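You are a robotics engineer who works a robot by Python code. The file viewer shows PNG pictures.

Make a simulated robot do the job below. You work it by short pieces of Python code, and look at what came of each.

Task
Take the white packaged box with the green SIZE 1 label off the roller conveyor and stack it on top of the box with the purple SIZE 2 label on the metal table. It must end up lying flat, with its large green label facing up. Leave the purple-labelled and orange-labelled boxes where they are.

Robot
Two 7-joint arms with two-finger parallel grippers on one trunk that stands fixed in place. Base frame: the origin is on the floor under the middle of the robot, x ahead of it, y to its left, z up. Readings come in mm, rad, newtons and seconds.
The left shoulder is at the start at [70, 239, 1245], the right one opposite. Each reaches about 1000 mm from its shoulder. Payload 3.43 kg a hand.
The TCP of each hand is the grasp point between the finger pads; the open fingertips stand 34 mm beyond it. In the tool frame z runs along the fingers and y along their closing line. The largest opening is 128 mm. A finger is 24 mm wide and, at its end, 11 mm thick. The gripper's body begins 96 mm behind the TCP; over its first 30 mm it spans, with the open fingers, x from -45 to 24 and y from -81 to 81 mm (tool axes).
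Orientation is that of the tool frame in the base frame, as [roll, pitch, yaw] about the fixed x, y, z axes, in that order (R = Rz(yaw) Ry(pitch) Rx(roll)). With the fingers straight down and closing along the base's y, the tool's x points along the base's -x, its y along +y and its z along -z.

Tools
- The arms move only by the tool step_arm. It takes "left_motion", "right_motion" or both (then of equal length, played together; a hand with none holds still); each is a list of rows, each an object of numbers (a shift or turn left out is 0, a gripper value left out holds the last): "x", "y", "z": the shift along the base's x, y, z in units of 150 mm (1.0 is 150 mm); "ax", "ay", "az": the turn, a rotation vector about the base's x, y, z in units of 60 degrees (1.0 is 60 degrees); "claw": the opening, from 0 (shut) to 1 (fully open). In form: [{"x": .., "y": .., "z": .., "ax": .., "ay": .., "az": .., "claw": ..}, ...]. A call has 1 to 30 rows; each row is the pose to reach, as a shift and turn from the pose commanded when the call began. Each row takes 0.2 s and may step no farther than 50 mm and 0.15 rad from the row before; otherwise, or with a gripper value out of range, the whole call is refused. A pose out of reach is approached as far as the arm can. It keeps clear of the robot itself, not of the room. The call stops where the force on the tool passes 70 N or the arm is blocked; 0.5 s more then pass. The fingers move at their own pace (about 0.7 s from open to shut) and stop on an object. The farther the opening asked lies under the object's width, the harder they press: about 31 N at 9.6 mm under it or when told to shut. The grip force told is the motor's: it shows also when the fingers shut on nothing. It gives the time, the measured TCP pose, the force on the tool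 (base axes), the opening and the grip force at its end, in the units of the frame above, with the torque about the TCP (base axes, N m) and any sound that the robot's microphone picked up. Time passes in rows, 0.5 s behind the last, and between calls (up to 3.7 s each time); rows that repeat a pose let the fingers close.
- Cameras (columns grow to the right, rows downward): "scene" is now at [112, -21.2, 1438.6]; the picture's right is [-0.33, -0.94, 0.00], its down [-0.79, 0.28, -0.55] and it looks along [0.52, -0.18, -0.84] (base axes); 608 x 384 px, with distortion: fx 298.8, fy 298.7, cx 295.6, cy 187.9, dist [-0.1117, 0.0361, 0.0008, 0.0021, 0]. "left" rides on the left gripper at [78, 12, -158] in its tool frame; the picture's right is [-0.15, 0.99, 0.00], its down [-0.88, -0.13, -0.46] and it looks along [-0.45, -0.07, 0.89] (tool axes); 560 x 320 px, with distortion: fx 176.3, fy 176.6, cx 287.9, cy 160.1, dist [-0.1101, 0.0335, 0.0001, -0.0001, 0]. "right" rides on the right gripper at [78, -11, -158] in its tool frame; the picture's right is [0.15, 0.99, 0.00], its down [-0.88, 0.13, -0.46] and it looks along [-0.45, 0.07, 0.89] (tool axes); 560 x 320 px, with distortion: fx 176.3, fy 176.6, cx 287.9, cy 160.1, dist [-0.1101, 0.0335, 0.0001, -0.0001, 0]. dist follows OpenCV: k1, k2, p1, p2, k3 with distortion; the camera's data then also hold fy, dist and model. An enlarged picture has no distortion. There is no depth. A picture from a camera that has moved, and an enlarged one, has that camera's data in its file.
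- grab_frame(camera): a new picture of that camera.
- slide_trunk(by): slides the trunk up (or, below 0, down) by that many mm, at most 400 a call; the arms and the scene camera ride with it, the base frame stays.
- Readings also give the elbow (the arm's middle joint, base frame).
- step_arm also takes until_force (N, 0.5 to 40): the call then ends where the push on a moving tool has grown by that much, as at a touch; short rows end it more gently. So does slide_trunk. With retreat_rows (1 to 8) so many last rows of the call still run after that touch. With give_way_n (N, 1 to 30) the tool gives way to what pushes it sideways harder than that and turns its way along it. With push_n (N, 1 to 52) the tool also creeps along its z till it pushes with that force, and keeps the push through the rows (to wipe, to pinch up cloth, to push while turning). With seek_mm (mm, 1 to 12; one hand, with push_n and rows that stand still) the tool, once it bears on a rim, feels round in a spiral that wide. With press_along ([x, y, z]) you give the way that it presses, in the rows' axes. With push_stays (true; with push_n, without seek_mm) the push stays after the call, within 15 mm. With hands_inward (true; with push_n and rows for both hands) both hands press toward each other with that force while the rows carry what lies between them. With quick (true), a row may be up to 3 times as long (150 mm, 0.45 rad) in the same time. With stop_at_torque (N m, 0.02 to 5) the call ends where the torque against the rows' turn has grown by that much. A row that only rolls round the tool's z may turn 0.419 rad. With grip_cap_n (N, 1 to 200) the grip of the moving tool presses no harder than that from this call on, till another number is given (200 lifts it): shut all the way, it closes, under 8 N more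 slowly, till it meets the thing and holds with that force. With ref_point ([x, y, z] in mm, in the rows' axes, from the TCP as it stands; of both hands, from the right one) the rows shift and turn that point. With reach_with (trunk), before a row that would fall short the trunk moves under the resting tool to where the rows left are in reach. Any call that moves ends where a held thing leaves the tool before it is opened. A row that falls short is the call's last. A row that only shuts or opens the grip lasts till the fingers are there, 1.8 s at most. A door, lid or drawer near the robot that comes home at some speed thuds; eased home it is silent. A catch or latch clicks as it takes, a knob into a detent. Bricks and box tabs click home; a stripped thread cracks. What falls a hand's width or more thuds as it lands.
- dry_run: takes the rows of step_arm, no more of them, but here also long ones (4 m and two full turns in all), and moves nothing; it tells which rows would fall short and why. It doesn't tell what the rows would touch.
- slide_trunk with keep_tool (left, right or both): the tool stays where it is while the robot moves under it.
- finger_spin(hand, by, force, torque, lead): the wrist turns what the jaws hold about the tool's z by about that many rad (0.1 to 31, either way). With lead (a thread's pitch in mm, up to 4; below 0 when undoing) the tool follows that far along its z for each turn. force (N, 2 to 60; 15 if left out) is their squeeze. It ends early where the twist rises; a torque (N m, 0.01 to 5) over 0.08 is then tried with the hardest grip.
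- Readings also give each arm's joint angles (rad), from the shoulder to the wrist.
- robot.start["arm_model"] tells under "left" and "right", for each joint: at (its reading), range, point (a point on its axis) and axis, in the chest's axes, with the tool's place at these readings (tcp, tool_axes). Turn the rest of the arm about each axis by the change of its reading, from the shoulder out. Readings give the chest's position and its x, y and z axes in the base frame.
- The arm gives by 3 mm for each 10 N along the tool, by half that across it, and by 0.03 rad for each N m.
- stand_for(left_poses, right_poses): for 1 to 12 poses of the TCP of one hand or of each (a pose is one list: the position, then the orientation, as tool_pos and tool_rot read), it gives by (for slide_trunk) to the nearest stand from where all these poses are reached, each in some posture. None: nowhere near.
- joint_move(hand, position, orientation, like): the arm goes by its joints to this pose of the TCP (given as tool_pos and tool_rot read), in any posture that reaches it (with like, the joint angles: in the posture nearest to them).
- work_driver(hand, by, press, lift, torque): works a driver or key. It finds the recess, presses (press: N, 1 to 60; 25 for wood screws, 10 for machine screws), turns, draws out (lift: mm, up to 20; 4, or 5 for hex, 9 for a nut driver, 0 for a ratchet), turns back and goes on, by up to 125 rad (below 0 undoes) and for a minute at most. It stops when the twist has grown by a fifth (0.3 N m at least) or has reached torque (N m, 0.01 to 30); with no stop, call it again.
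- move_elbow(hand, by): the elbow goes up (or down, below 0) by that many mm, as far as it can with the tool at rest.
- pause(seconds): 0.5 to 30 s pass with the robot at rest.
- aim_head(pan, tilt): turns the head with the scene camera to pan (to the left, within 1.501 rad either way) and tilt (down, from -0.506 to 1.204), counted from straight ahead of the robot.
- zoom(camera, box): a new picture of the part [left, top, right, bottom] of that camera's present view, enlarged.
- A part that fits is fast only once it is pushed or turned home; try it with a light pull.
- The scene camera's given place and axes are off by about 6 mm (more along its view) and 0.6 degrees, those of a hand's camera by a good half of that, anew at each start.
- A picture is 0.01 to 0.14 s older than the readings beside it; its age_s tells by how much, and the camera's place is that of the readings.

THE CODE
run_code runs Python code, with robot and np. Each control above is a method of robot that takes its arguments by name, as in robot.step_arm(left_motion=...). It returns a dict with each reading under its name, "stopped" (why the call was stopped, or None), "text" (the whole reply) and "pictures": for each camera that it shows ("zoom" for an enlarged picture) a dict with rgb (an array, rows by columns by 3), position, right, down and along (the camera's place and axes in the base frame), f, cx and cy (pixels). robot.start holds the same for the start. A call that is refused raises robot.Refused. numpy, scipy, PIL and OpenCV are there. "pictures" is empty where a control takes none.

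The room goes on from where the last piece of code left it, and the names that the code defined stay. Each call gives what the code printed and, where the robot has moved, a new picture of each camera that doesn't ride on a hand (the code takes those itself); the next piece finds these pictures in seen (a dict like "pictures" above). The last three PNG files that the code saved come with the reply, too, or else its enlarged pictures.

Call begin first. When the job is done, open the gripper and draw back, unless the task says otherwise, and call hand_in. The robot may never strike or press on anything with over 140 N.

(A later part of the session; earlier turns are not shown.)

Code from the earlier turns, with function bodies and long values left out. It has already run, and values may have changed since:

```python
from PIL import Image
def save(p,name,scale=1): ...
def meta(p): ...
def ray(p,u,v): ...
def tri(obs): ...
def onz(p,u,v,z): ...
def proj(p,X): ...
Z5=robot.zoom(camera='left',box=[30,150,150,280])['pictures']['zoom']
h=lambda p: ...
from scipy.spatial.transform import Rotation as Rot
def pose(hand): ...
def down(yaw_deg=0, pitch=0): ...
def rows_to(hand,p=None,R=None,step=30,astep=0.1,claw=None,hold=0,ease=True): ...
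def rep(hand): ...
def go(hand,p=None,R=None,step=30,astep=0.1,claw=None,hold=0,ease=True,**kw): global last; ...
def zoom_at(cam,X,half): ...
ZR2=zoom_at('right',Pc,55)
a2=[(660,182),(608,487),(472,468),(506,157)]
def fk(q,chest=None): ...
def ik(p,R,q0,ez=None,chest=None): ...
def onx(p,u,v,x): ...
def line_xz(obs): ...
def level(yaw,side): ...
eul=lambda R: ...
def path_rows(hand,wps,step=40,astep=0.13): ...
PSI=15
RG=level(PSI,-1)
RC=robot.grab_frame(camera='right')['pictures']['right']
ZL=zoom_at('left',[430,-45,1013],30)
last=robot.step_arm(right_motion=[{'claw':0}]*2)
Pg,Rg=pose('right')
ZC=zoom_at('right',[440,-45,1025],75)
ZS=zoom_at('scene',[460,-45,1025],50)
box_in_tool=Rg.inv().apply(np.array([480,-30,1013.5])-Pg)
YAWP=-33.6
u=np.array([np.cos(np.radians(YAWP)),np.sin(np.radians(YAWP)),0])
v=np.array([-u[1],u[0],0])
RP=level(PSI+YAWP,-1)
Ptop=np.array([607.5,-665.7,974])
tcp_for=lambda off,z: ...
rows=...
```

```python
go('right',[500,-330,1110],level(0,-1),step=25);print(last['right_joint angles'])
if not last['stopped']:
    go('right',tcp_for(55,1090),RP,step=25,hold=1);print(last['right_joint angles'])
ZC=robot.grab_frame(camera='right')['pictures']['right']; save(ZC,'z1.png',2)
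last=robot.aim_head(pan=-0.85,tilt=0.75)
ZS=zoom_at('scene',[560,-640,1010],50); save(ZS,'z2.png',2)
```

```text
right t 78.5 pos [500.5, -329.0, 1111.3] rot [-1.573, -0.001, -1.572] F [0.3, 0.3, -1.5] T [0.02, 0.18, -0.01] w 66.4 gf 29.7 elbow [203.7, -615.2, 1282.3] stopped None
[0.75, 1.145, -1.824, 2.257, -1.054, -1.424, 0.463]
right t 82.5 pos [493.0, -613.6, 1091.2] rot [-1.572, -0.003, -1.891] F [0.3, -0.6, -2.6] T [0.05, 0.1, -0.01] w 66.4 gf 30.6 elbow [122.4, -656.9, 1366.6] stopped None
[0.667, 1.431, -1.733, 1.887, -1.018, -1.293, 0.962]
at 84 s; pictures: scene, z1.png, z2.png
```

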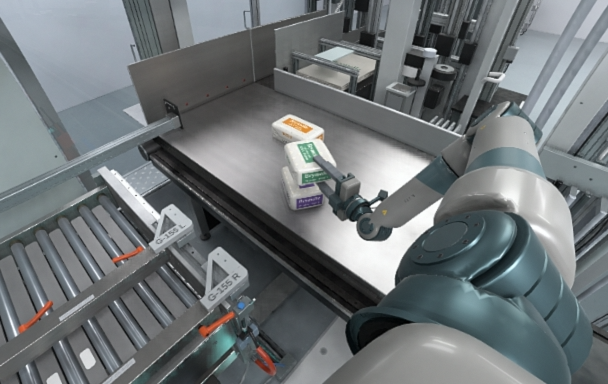

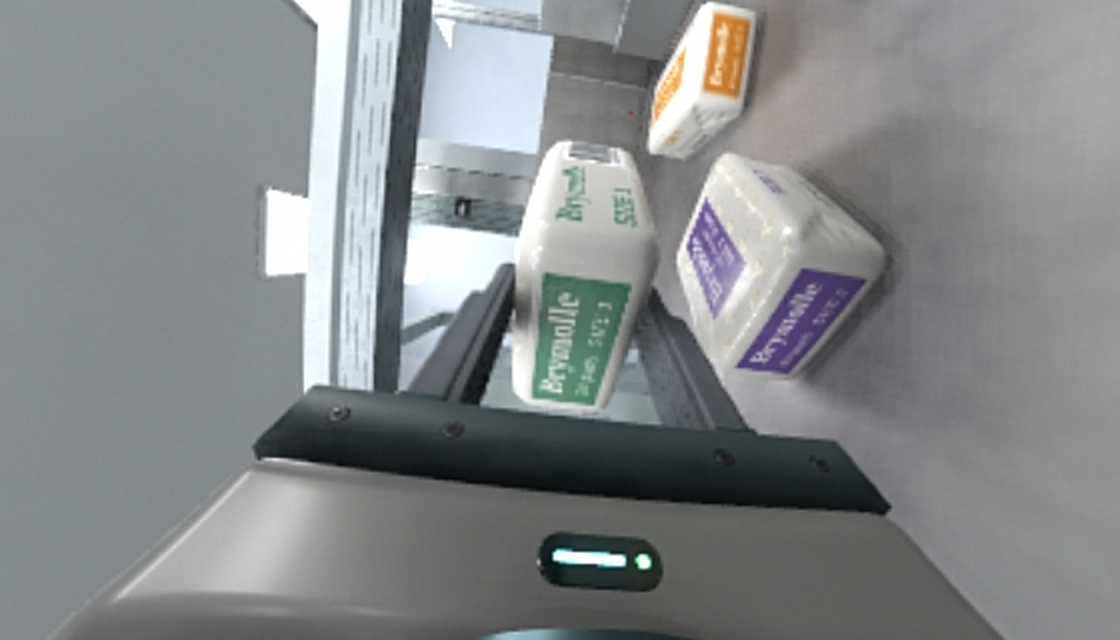

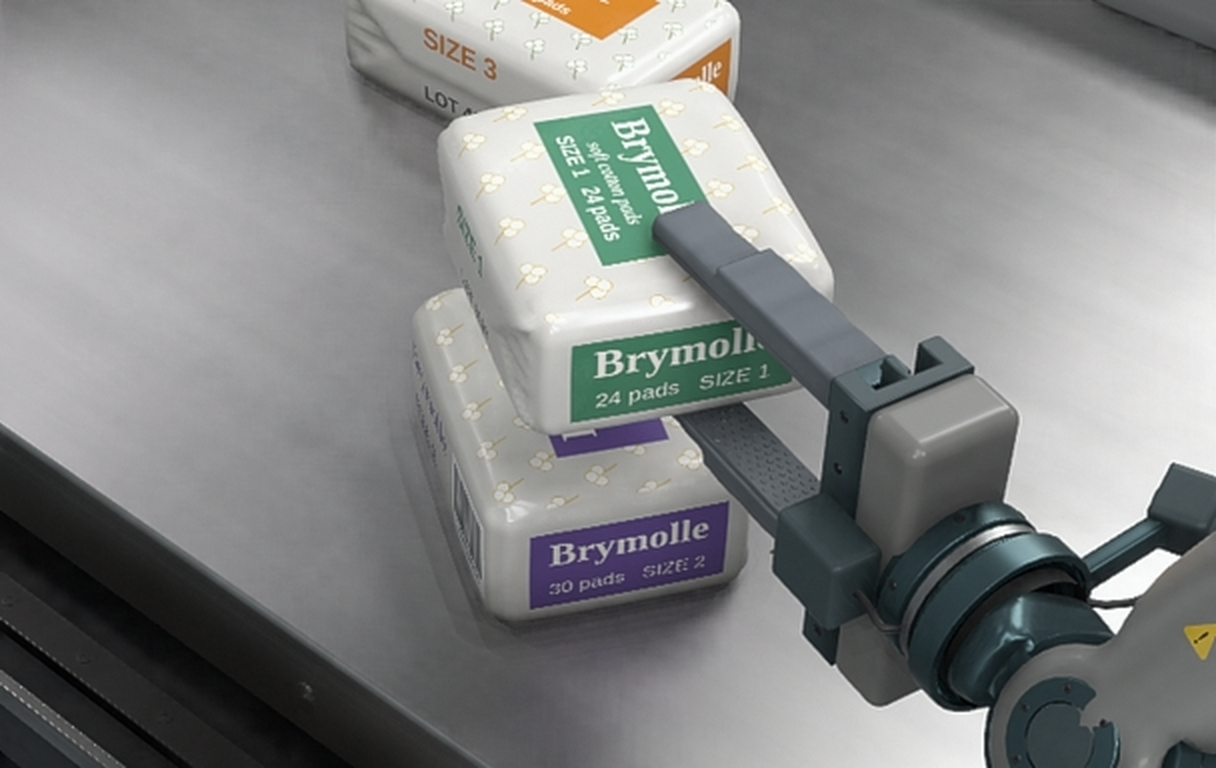

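```python
ZP1=zoom_at('right',[560,-650,950],65); save(ZP1,'z1.png',2)
go('right',tcp_for(55,1028),RP,step=12,hold=1)
ZP2=zoom_at('right',[540,-630,975],80); save(ZP2,'z2.png',2)
ZS=zoom_at('scene',[560,-640,985],40); save(ZS,'z3.png',2)
```

```text
right t 86.0 pos [493.4, -611.1, 1027.0] rot [-1.57, 0.005, -1.9] F [-0.6, -0.6, -2.1] T [0.08, 0.13, 0.0] w 66.4 gf 30.3 elbow [153.4, -646.3, 1321.0] stopped None
at 86 s; pictures: scene, z1.png, z2.png, z3.png
```

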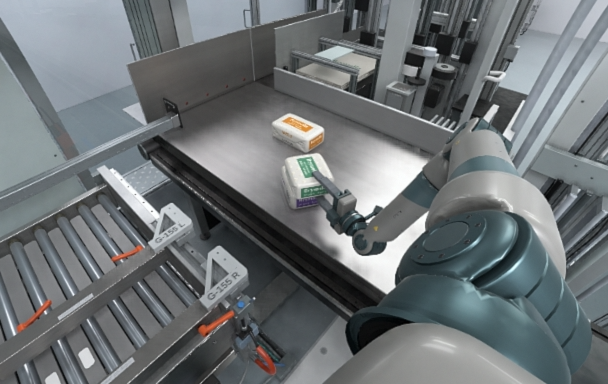

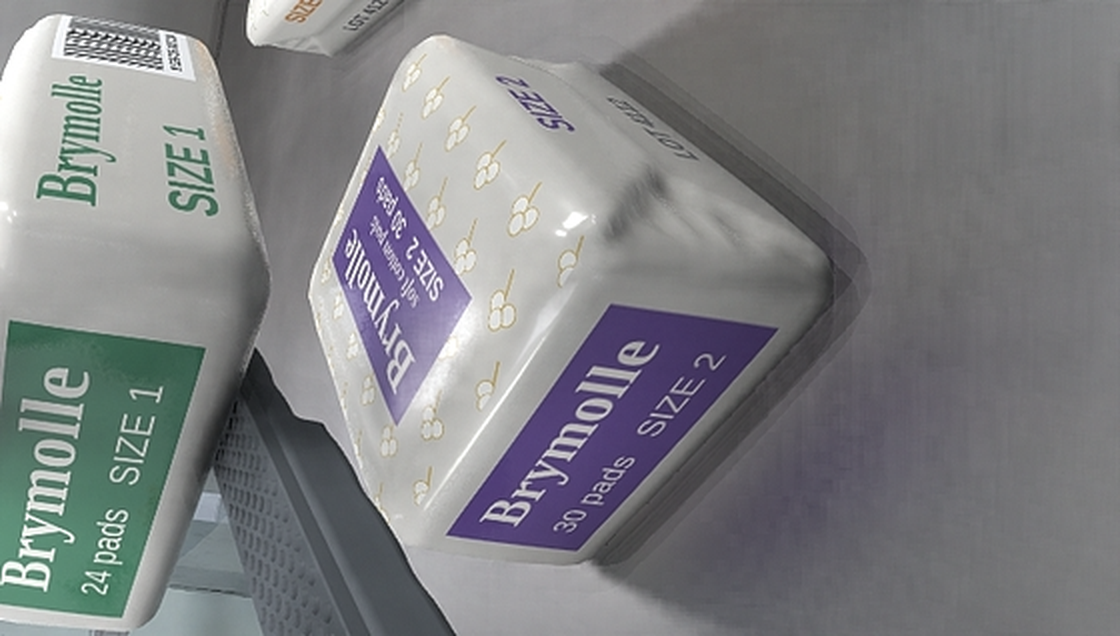

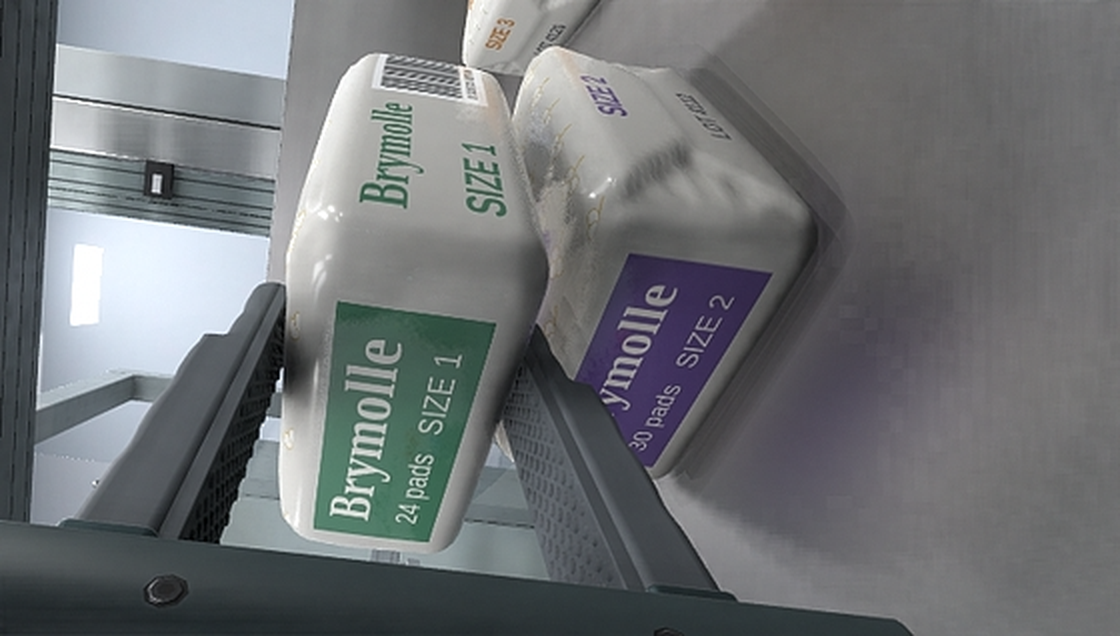

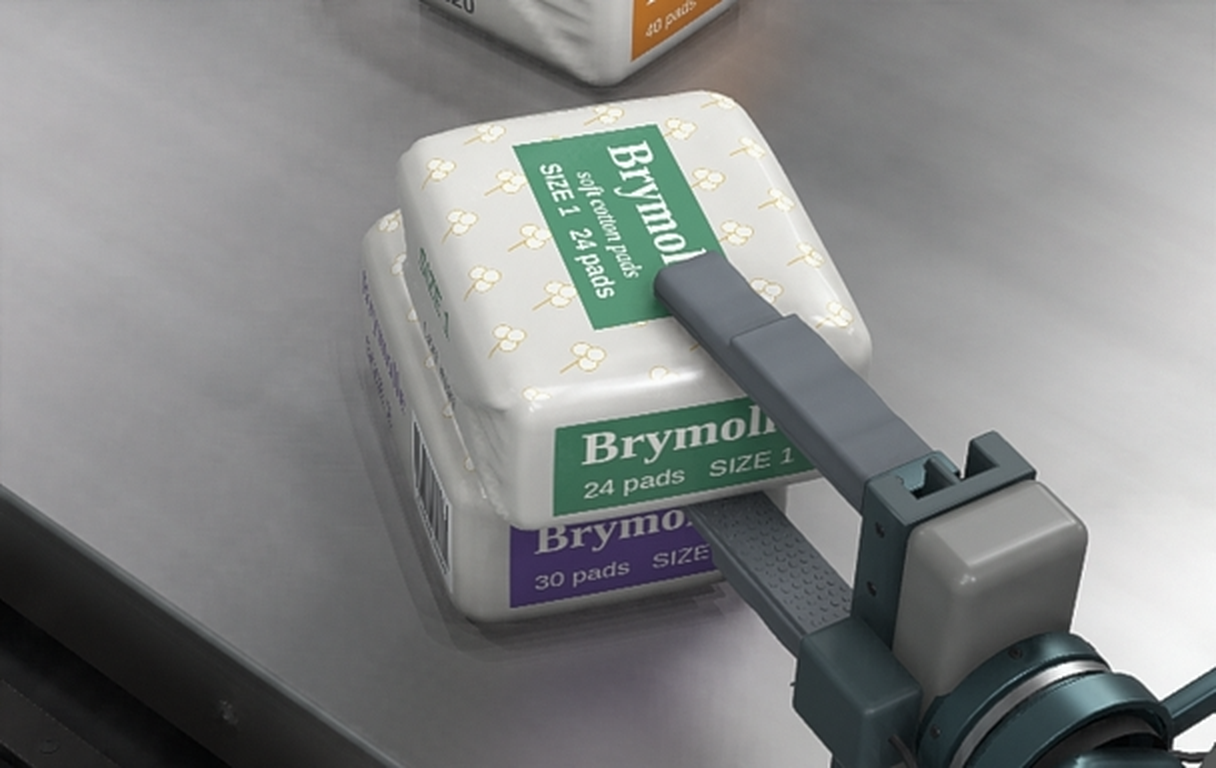

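```python
uv_=lambda X:np.array([(X-Ptop)@u,(X-Ptop)@v,X[2]])
for a,b in [((472,298),a2[3]),((398,425),a2[0]),((380,145),a2[2])]:
    X,e=tri([(ZP1,*h(a)),(ZR2,*h(b))]);print('top label',uv_(X),e)
for a,b in [((612,304),(629,253)),((779,329),(773,272)),((577,550),(652,467))]:
    X,e=tri([(ZP1,*h(a)),(ZP2,*h(b))]);print('side label',uv_(X),e)
for a,b in [((446,536),(638,166)),((577,550),(704,125))]:
    X,e=tri([(ZP1,*h(a)),(Z5,*h(b))]);print('side label',uv_(X),e)
p,R=pose('right')
print('tip corners',[uv_(p+R.apply([x,33,34])) for x in (-12,12)],'box centre',uv_(p+R.apply(box_in_tool)))
```

```text
top label [-56.4 -25.4 978.7] [0.8, 0.8]
top label [-56.2  26.  979.1] [0.5, 0.5]
top label [ 52.5 -25.8 979. ] [0.8, 0.8]
side label [-83.3 -43.6 960.1] [0.2, 0.2]
side label [-81.7 -43.1 912.9] [0.5, 0.5]
side label [-81.3  49.9 912.9] [0.1, 0.1]
side label [-80.9  51.7 957.8] [0.4, 0.4]
side label [-80.7  50.8 911.4] [0.7, 0.7]
tip corners [array([-95.4,   2.8, 994.1]), array([-89.3, -20.5, 994. ])] box centre [ -55.4    0.5 1026.9]
at 86 s; pictures: none, as the robot has not moved
```

```python
go('right',tcp_for(54,1019),RP,step=4,hold=1)
p,R=pose('right')
go('right',np.r_[p[:2],1007],None,step=1.0,until_force=2.5,ease=False)
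last=robot.pause(seconds=1);rep('right')
ZP3=zoom_at('right',[540,-630,975],80); save(ZP3,'z2.png',2)
```

```text
right t 87.2 pos [493.8, -612.9, 1020.2] rot [-1.568, 0.0, -1.891] F [0.0, -0.1, -2.6] T [0.03, 0.18, -0.03] w 66.4 gf 29.7 elbow [153.8, -642.8, 1314.7] stopped None
right t 89.9 pos [494.0, -613.6, 1013.8] rot [-1.567, -0.003, -1.891] F [1.0, 0.6, 0.4] T [-0.1, 0.05, 0.05] w 66.4 gf 29.9 elbow [157.5, -640.7, 1310.2] stopped stopped in row 11 (right hand): the force on the tool changed by as much as was asked; the commanded pose now lies on the row's line, as far along as the tool got
right t 90.9 pos [494.5, -613.4, 1013.9] rot [-1.567, -0.003, -1.892] F [0.6, -0.8, -0.3] T [-0.09, 0.09, 0.01] w 66.4 gf 30.0 elbow [157.5, -640.7, 1310.2] stopped None
at 91 s; pictures: scene, z2.png
```

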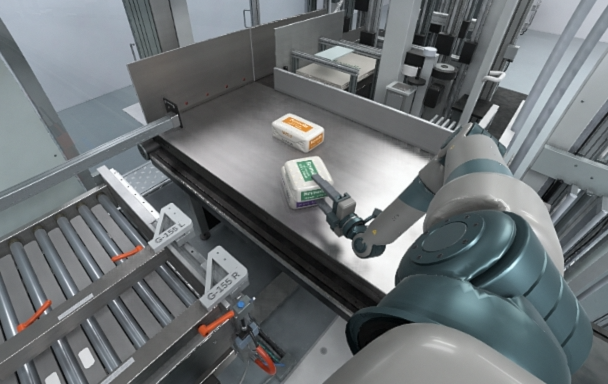

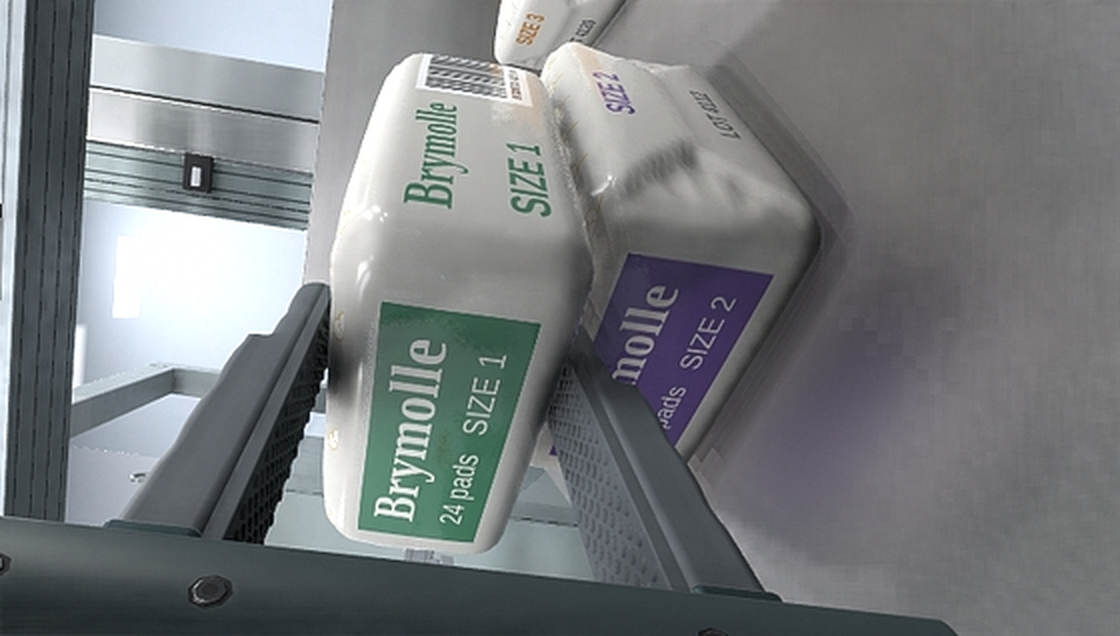

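```python
last=robot.step_arm(right_motion=[{'claw':c/128} for c in (56,60,64,68,72,76,80,84,88,88,88)]);rep('right')
last=robot.pause(seconds=1);rep('right')
ZP4=zoom_at('right',[540,-630,975],80); save(ZP4,'z1.png',2)
ZS=zoom_at('scene',[560,-640,985],40); save(ZS,'z3.png',2)
```

```text
right t 93.6 pos [494.5, -613.3, 1014.0] rot [-1.565, -0.003, -1.892] F [0.8, -0.6, 0.1] T [0.01, 0.02, 0.02] w 88.4 gf 0.0 elbow [157.5, -640.7, 1310.2] stopped None
right t 94.6 pos [494.5, -613.4, 1014.0] rot [-1.567, -0.003, -1.892] F [0.0, -0.6, -0.4] T [-0.01, 0.01, 0.02] w 88.4 gf 0.1 elbow [157.5, -640.7, 1310.2] stopped None
at 95 s; pictures: scene, z1.png, z3.png
```

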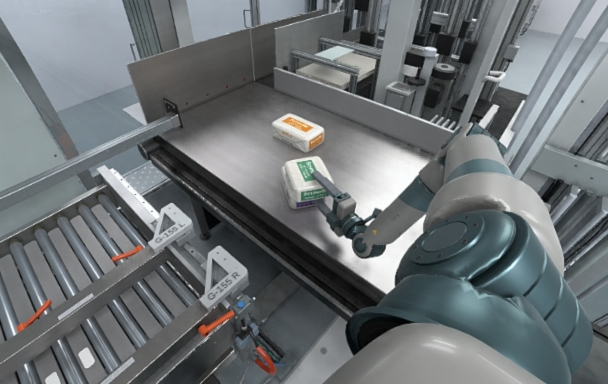

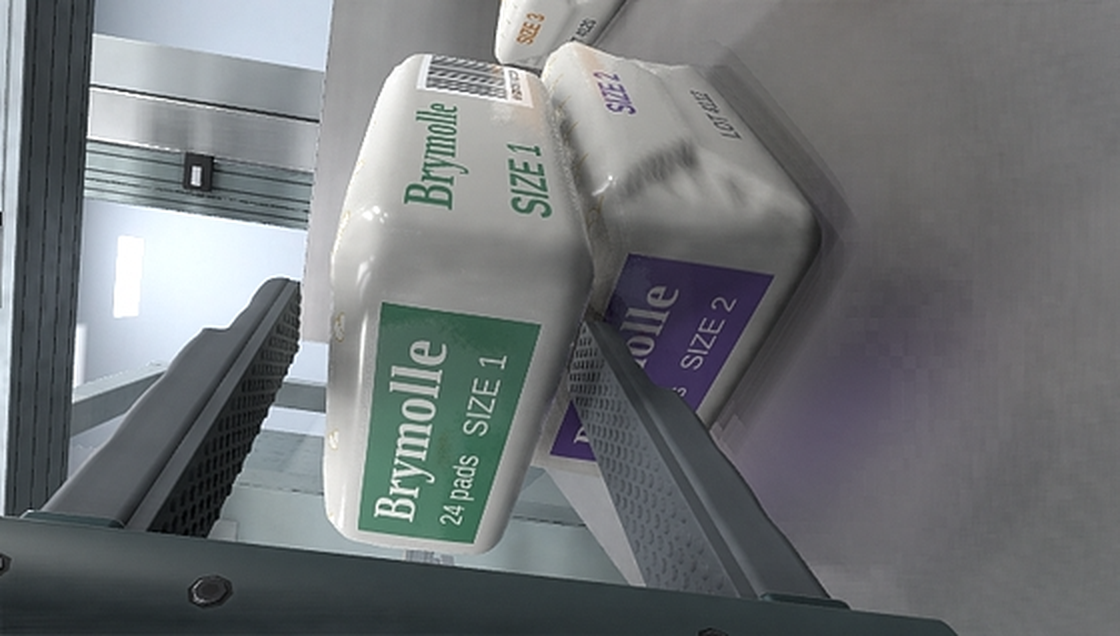

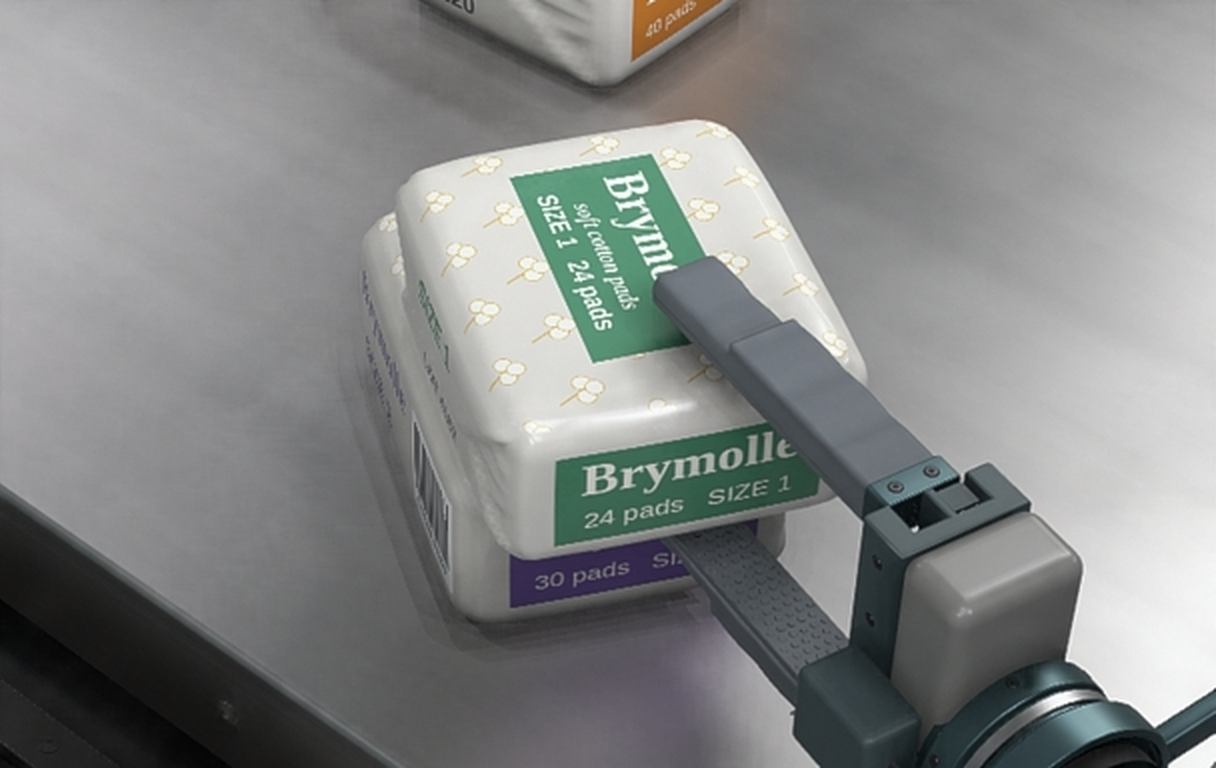

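```python
p,R=pose('right')
go('right',p-80*u,None,step=12)
RPush=Rot.from_matrix(np.c_[[0,0,1],-v,u])
pre=Ptop-(54+77+34+35)*u;pre[2]=1010
print(pre,robot.dry_run(right_motion=path_rows('right',[(pre,RPush),(pre+95*u,RPush)]))['text'])
for Rr in (RPush,):
    x,e,el=ik(pre,Rr,np.array(last['right_joint angles']),last['right_elbow'][2]);print(x,e,el,last['right_joint angles'])
```

```text
right t 97.0 pos [427.8, -567.9, 1011.9] rot [-1.567, -0.003, -1.892] F [0.0, -0.3, -0.9] T [-0.02, 0.02, -0.01] w 88.4 gf 0.1 elbow [139.9, -644.2, 1304.2] stopped None
[ 440.9 -555.  1010. ] every row is in reach
[ 1.1  1.  -2.6  1.9 -0.6 -2.  -0.5] 0.0626176032693212 [ 273.6 -592.2 1302.3] [0.548, 1.295, -1.862, 1.85, -1.091, -1.553, 0.988]
at 97 s; pictures: scene
```

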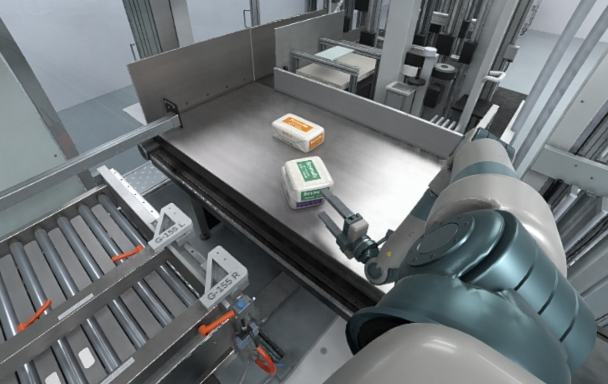

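```python
go('right',pre,RPush,step=20,astep=0.12,claw=60/128,hold=1);print(last['right_joint angles'])
ZQ=zoom_at('right',[540,-620,1000],80); save(ZQ,'z1.png',2)
ZS=zoom_at('scene',[540,-620,985],50); save(ZS,'z3.png',2)
```

```text
right t 101.3 pos [441.5, -555.4, 1011.2] rot [-1.671, -1.567, -2.058] F [-0.1, -0.4, 0.5] T [-0.02, 0.01, 0.03] w 60.4 gf 0.1 elbow [189.2, -620.6, 1277.4] stopped None
[0.714, 1.169, -1.981, 1.915, -0.785, -1.803, -0.691]
at 101 s; pictures: scene, z1.png, z3.png
```

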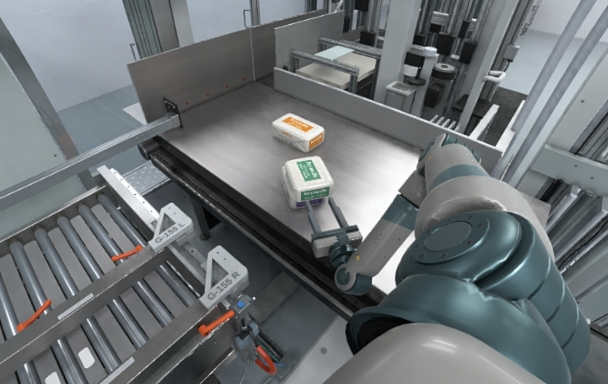

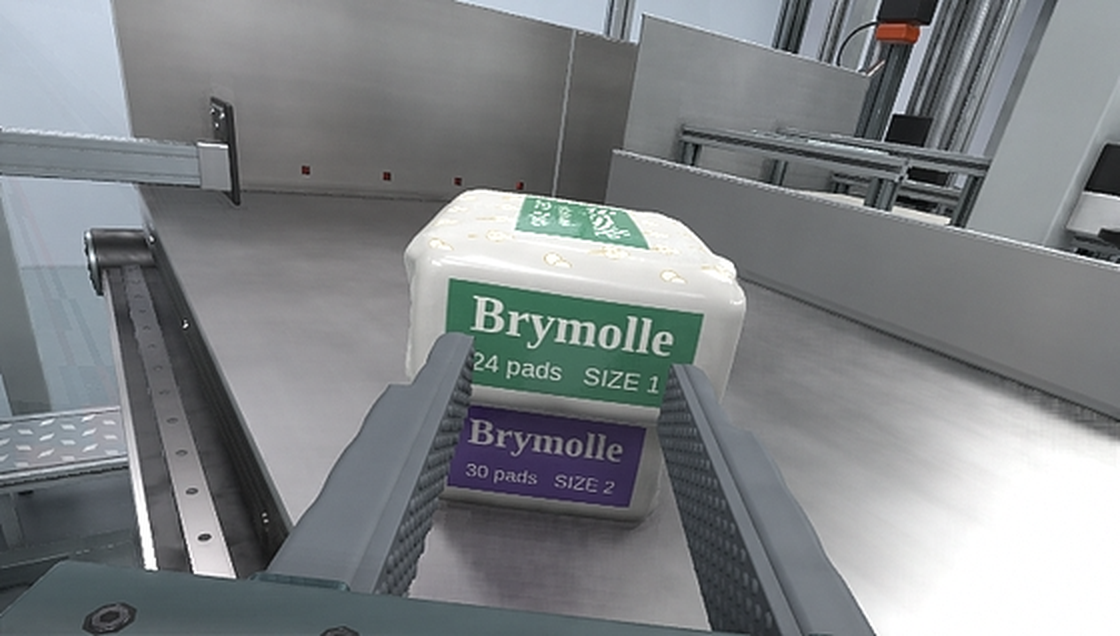

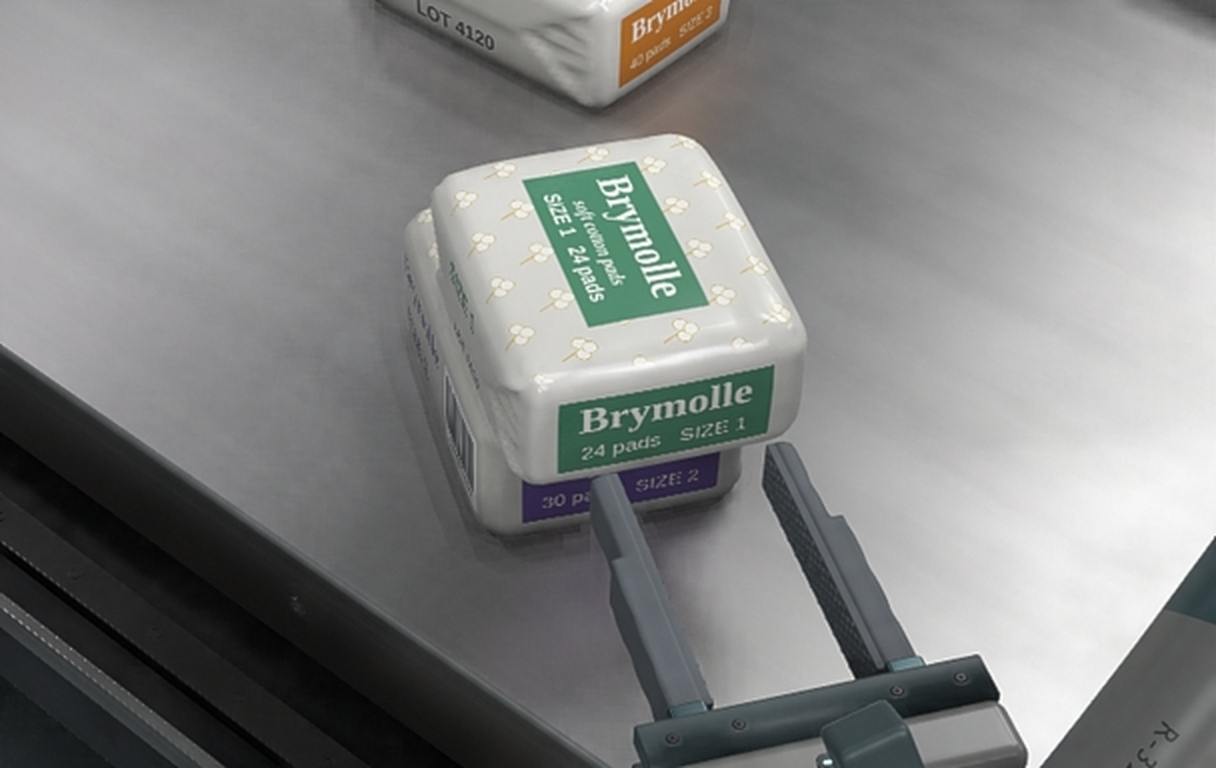

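```python
SB=[405,335,0,0]
def scene_zoom():
    return robot.zoom(camera='scene',box=[245,140,365,216])['pictures']['zoom']
ZA0=scene_zoom()
at=lambda uu:np.r_[(Ptop+(uu-34)*u)[:2],1006]
go('right',at(-138),None,step=8)
go('right',at(-116),None,step=2.5,ease=False,until_force=6)
ZA1=scene_zoom()
im=np.vstack([ZA0['rgb'],ZA1['rgb']]);Image.fromarray(im.astype('uint8')).resize((int(im.shape[1]*1.6),int(im.shape[0]*1.6)),Image.LANCZOS).save('z1.png')
```

```text
right t 103.2 pos [464.4, -569.9, 1004.8] rot [-1.563, -1.568, -2.164] F [-0.2, 0.4, -0.5] T [-0.03, -0.02, -0.01] w 60.4 gf 0.1 elbow [191.5, -622.4, 1277.8] stopped None
right t 105.4 pos [479.8, -581.8, 1004.6] rot [-1.53, -1.57, -2.199] F [-1.6, -0.2, -0.4] T [0.0, 0.01, -0.03] w 60.4 gf 0.4 elbow [193.6, -622.4, 1280.2] stopped None
at 105 s; pictures: scene, z1.png
```

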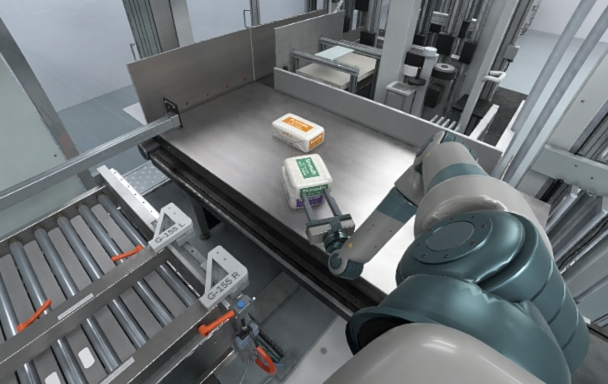

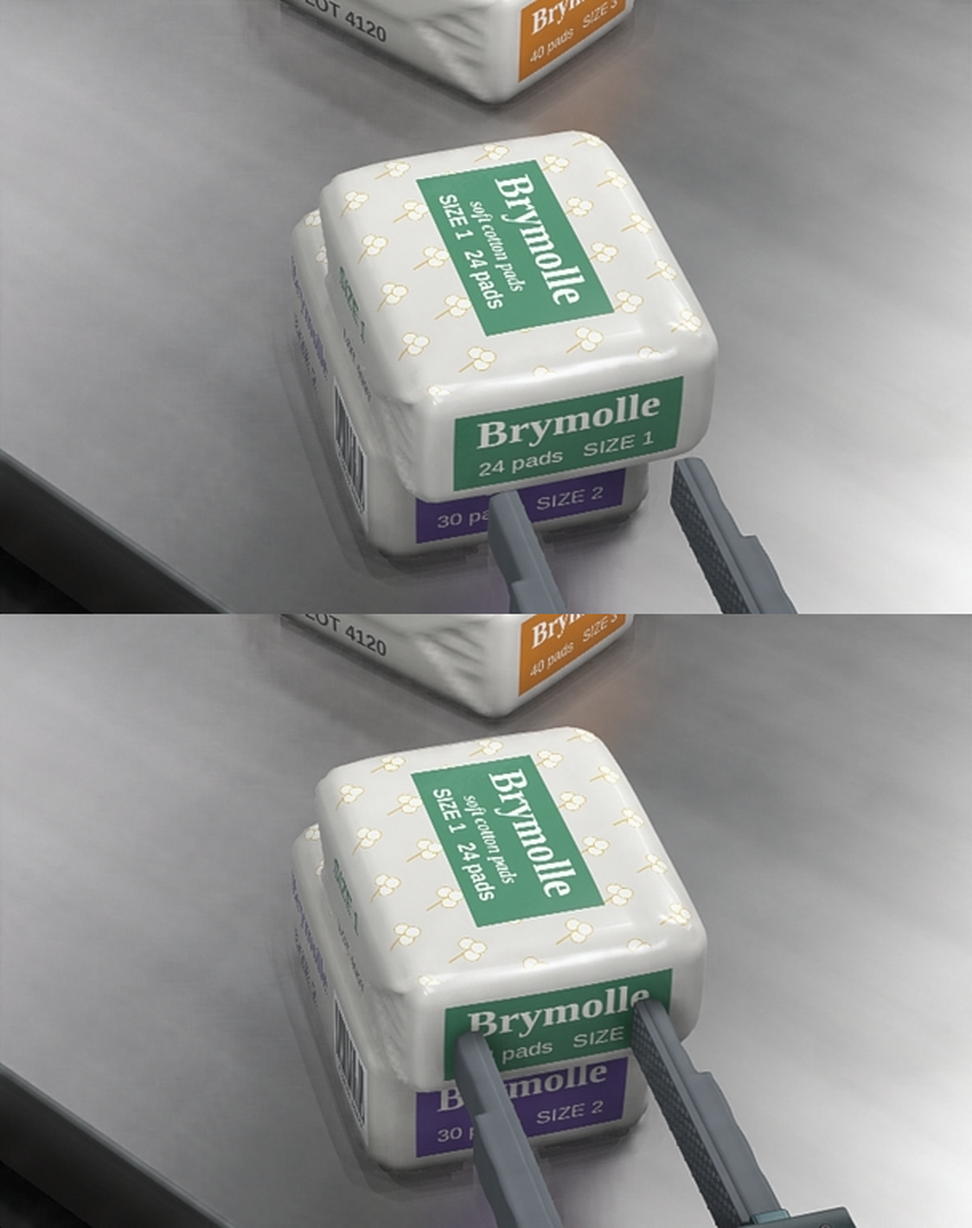

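```python
go('right',at(-77),None,step=2.5,ease=False,until_force=5)
p,R=pose('right');print('tip u',uv_(p+R.apply([0,0,34])))
go('right',p-60*u,None,step=10)
ZA2=scene_zoom();save(ZA2,'z1.png',2)
ZQ2=zoom_at('right',[560,-635,990],60); save(ZQ2,'z2.png',2)
```

```text
right t 109.3 pos [517.7, -605.8, 1008.6] rot [-1.469, -1.567, -2.26] F [0.1, -0.3, -0.6] T [0.0, 0.03, -0.03] w 60.4 gf 0.0 elbow [203.4, -620.4, 1287.6] stopped None
tip u [ -73.9    0.2 1008.6]
right t 111.6 pos [467.2, -572.8, 1007.0] rot [-1.804, -1.57, -1.924] F [0.4, -0.3, 0.7] T [-0.01, -0.01, -0.02] w 60.4 gf 0.0 elbow [192.7, -622.5, 1282.2] stopped None
at 112 s; pictures: scene, z1.png, z2.png
```

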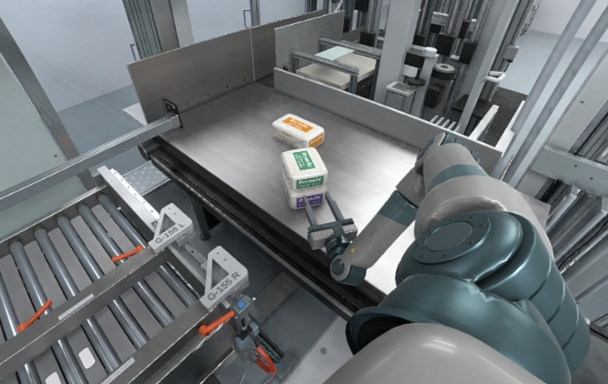

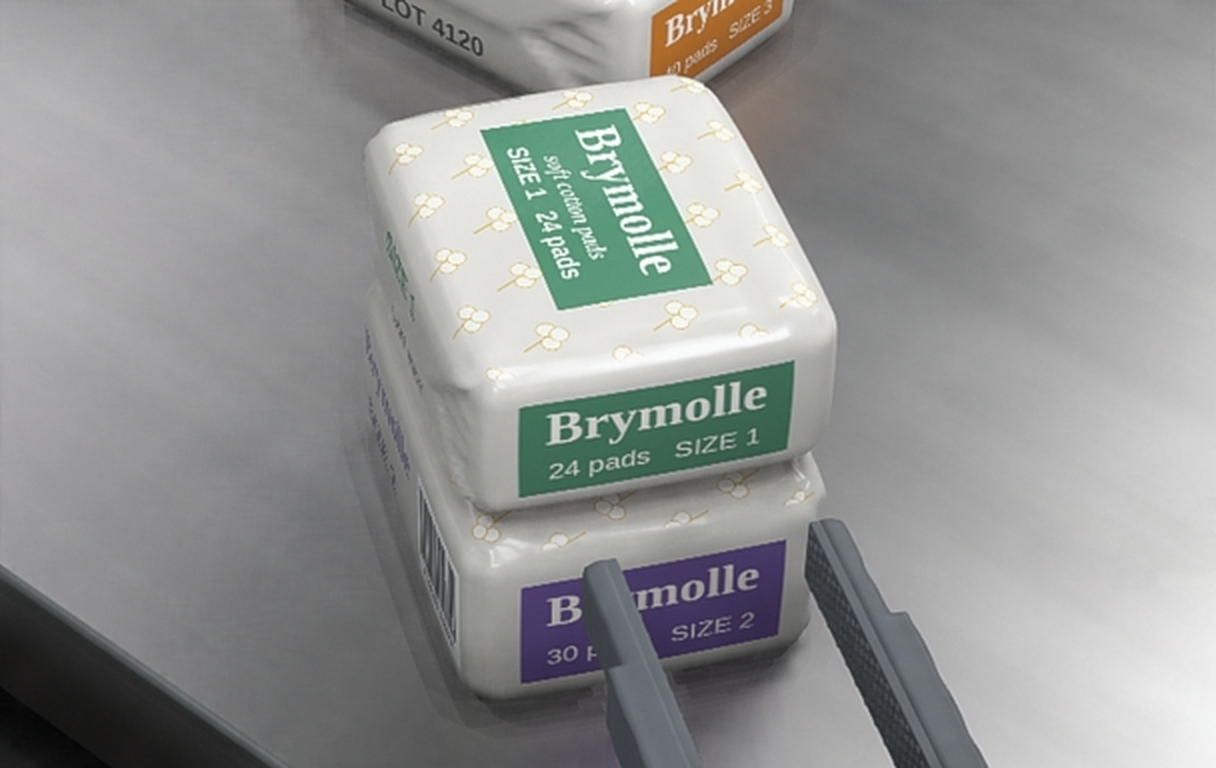

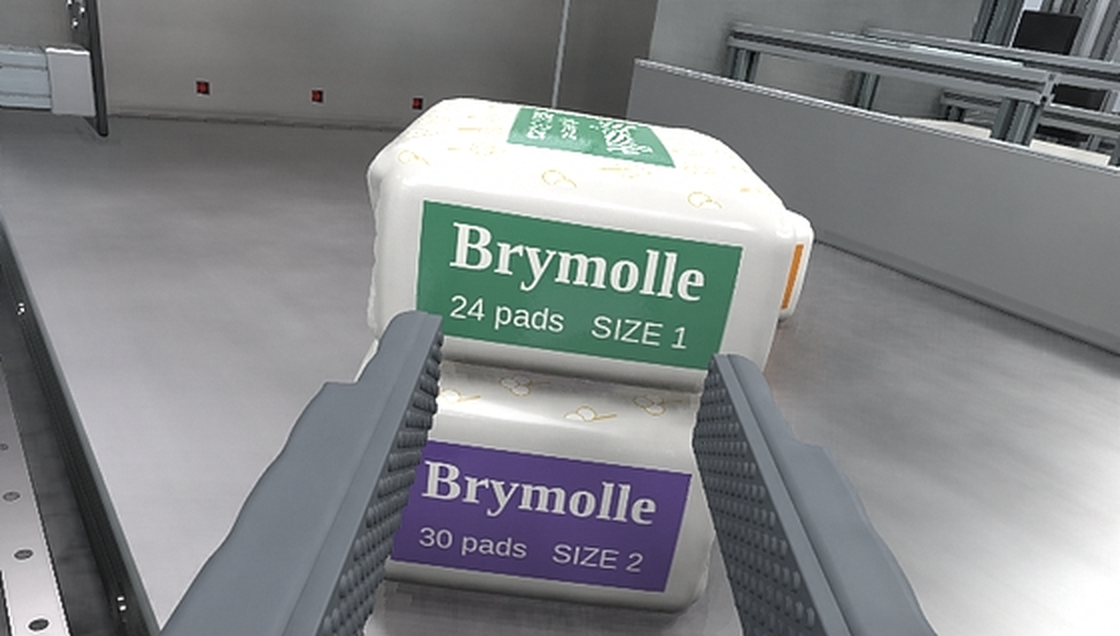

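```python
p,R=pose('right')
tgt=p-25*u+[0,0,150]
print(robot.dry_run(right_motion=rows_to('right',tgt,None,step=20))['text'])
go('right',p-25*u+[0,0,30],None,step=15)
go('right',tgt,None,step=20,claw=1.0,hold=2)
last=robot.pause(seconds=3);rep('right');rep('left')
ZF=zoom_at('right',[607,-666,1010],50); save(ZF,'z1.png',2)
ZSF=zoom_at('scene',[680,-740,990],65); save(ZSF,'z2.png',2)
for uv in [(482,129),(626,108),(713,285),(558,310)]: print(uv_(onz(ZA2,*h(uv),1047)))
```

```text
every row is in reach
right t 113.0 pos [446.3, -558.9, 1036.7] rot [-1.969, -1.568, -1.757] F [0.7, -0.1, -0.2] T [0.02, -0.03, 0.04] w 60.4 gf 0.0 elbow [179.2, -631.2, 1296.2] stopped None
right t 115.4 pos [445.2, -559.5, 1156.8] rot [-1.265, -1.57, -2.465] F [0.3, 0.0, -0.2] T [-0.02, -0.01, 0.02] w 127.8 gf 0.1 elbow [129.2, -657.6, 1370.3] stopped None
right t 118.4 pos [445.3, -559.5, 1156.7] rot [-0.952, -1.569, -2.78] F [-0.5, 1.0, 0.3] T [0.0, 0.02, -0.03] w 127.8 gf 0.1 elbow [129.2, -657.6, 1370.3] stopped None
left t 118.4 pos [440.0, 300.5, 1397.7] rot [-3.139, -0.001, -3.141] F [0.1, 0.0, 0.8] T [0.03, 0.0, 0.01] w 128.2 gf 0.1 elbow [309.2, 583.0, 1527.5] stopped None
[  51.2   17.2 1047. ]
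[  50.1  -33.7 1047. ]
[ -50.1  -32.7 1047. ]
[ -49.3   18.6 1047. ]
at 118 s; pictures: scene, z1.png, z2.png
```

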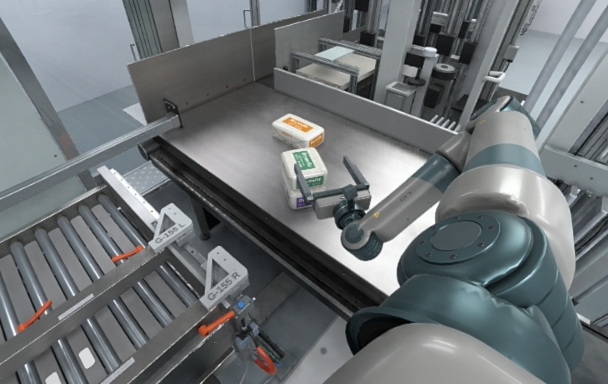

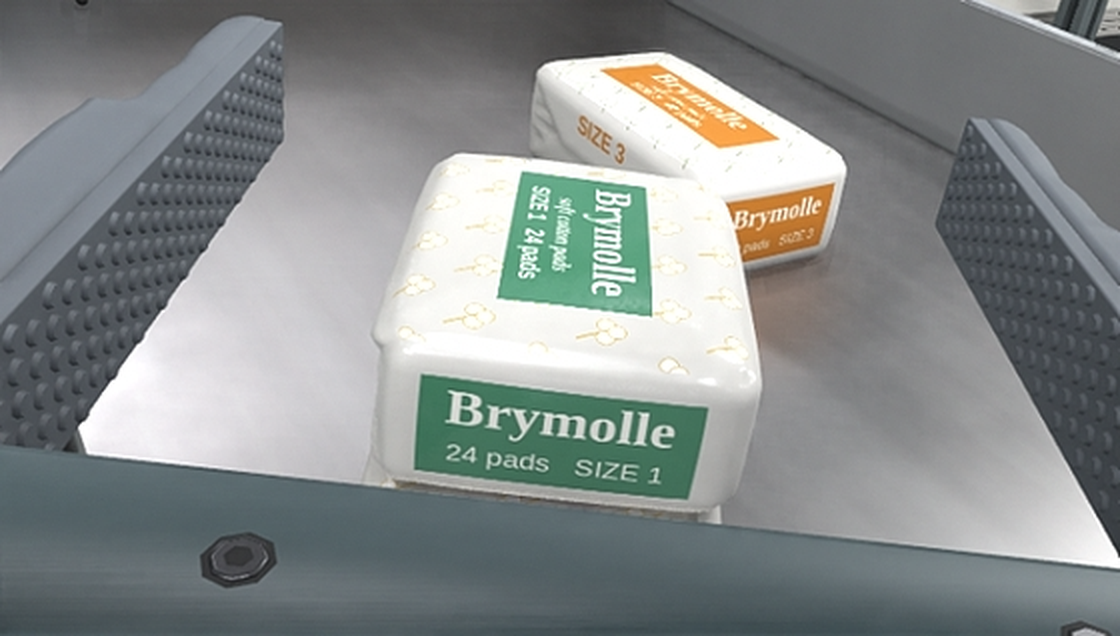

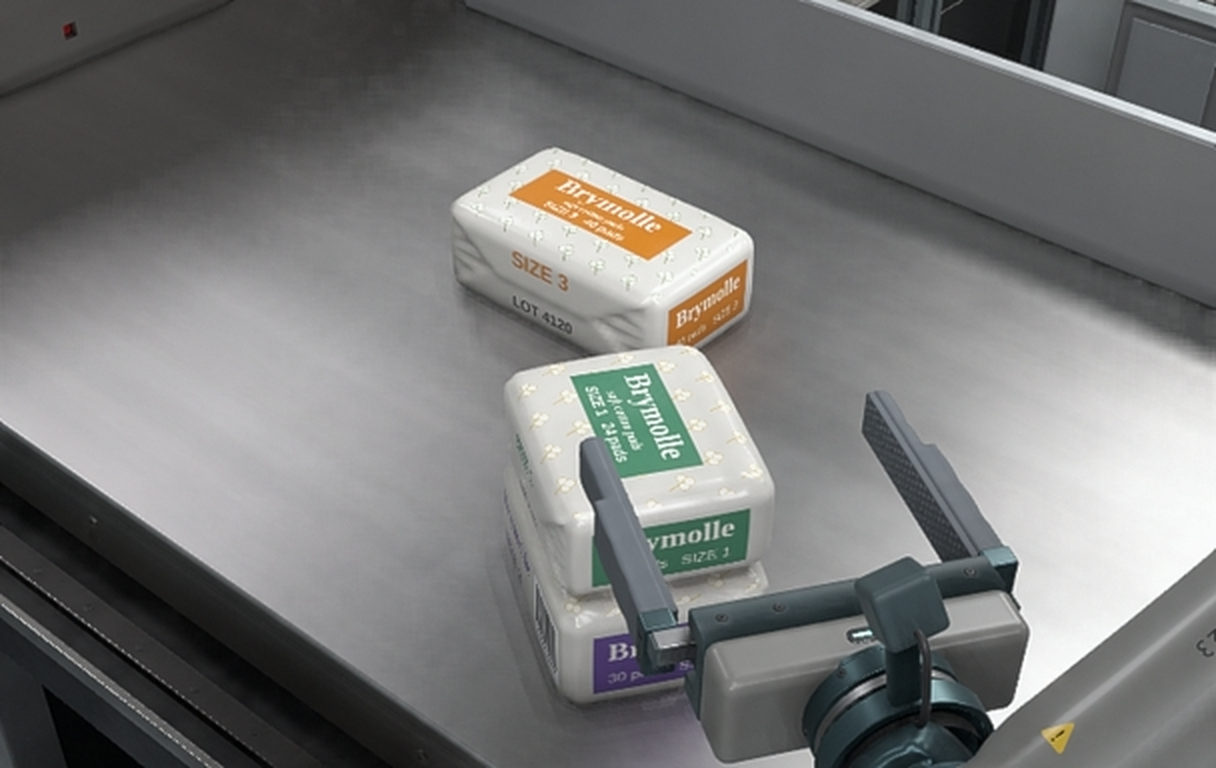

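Request:
hand_in()

```text
Handed in.
```

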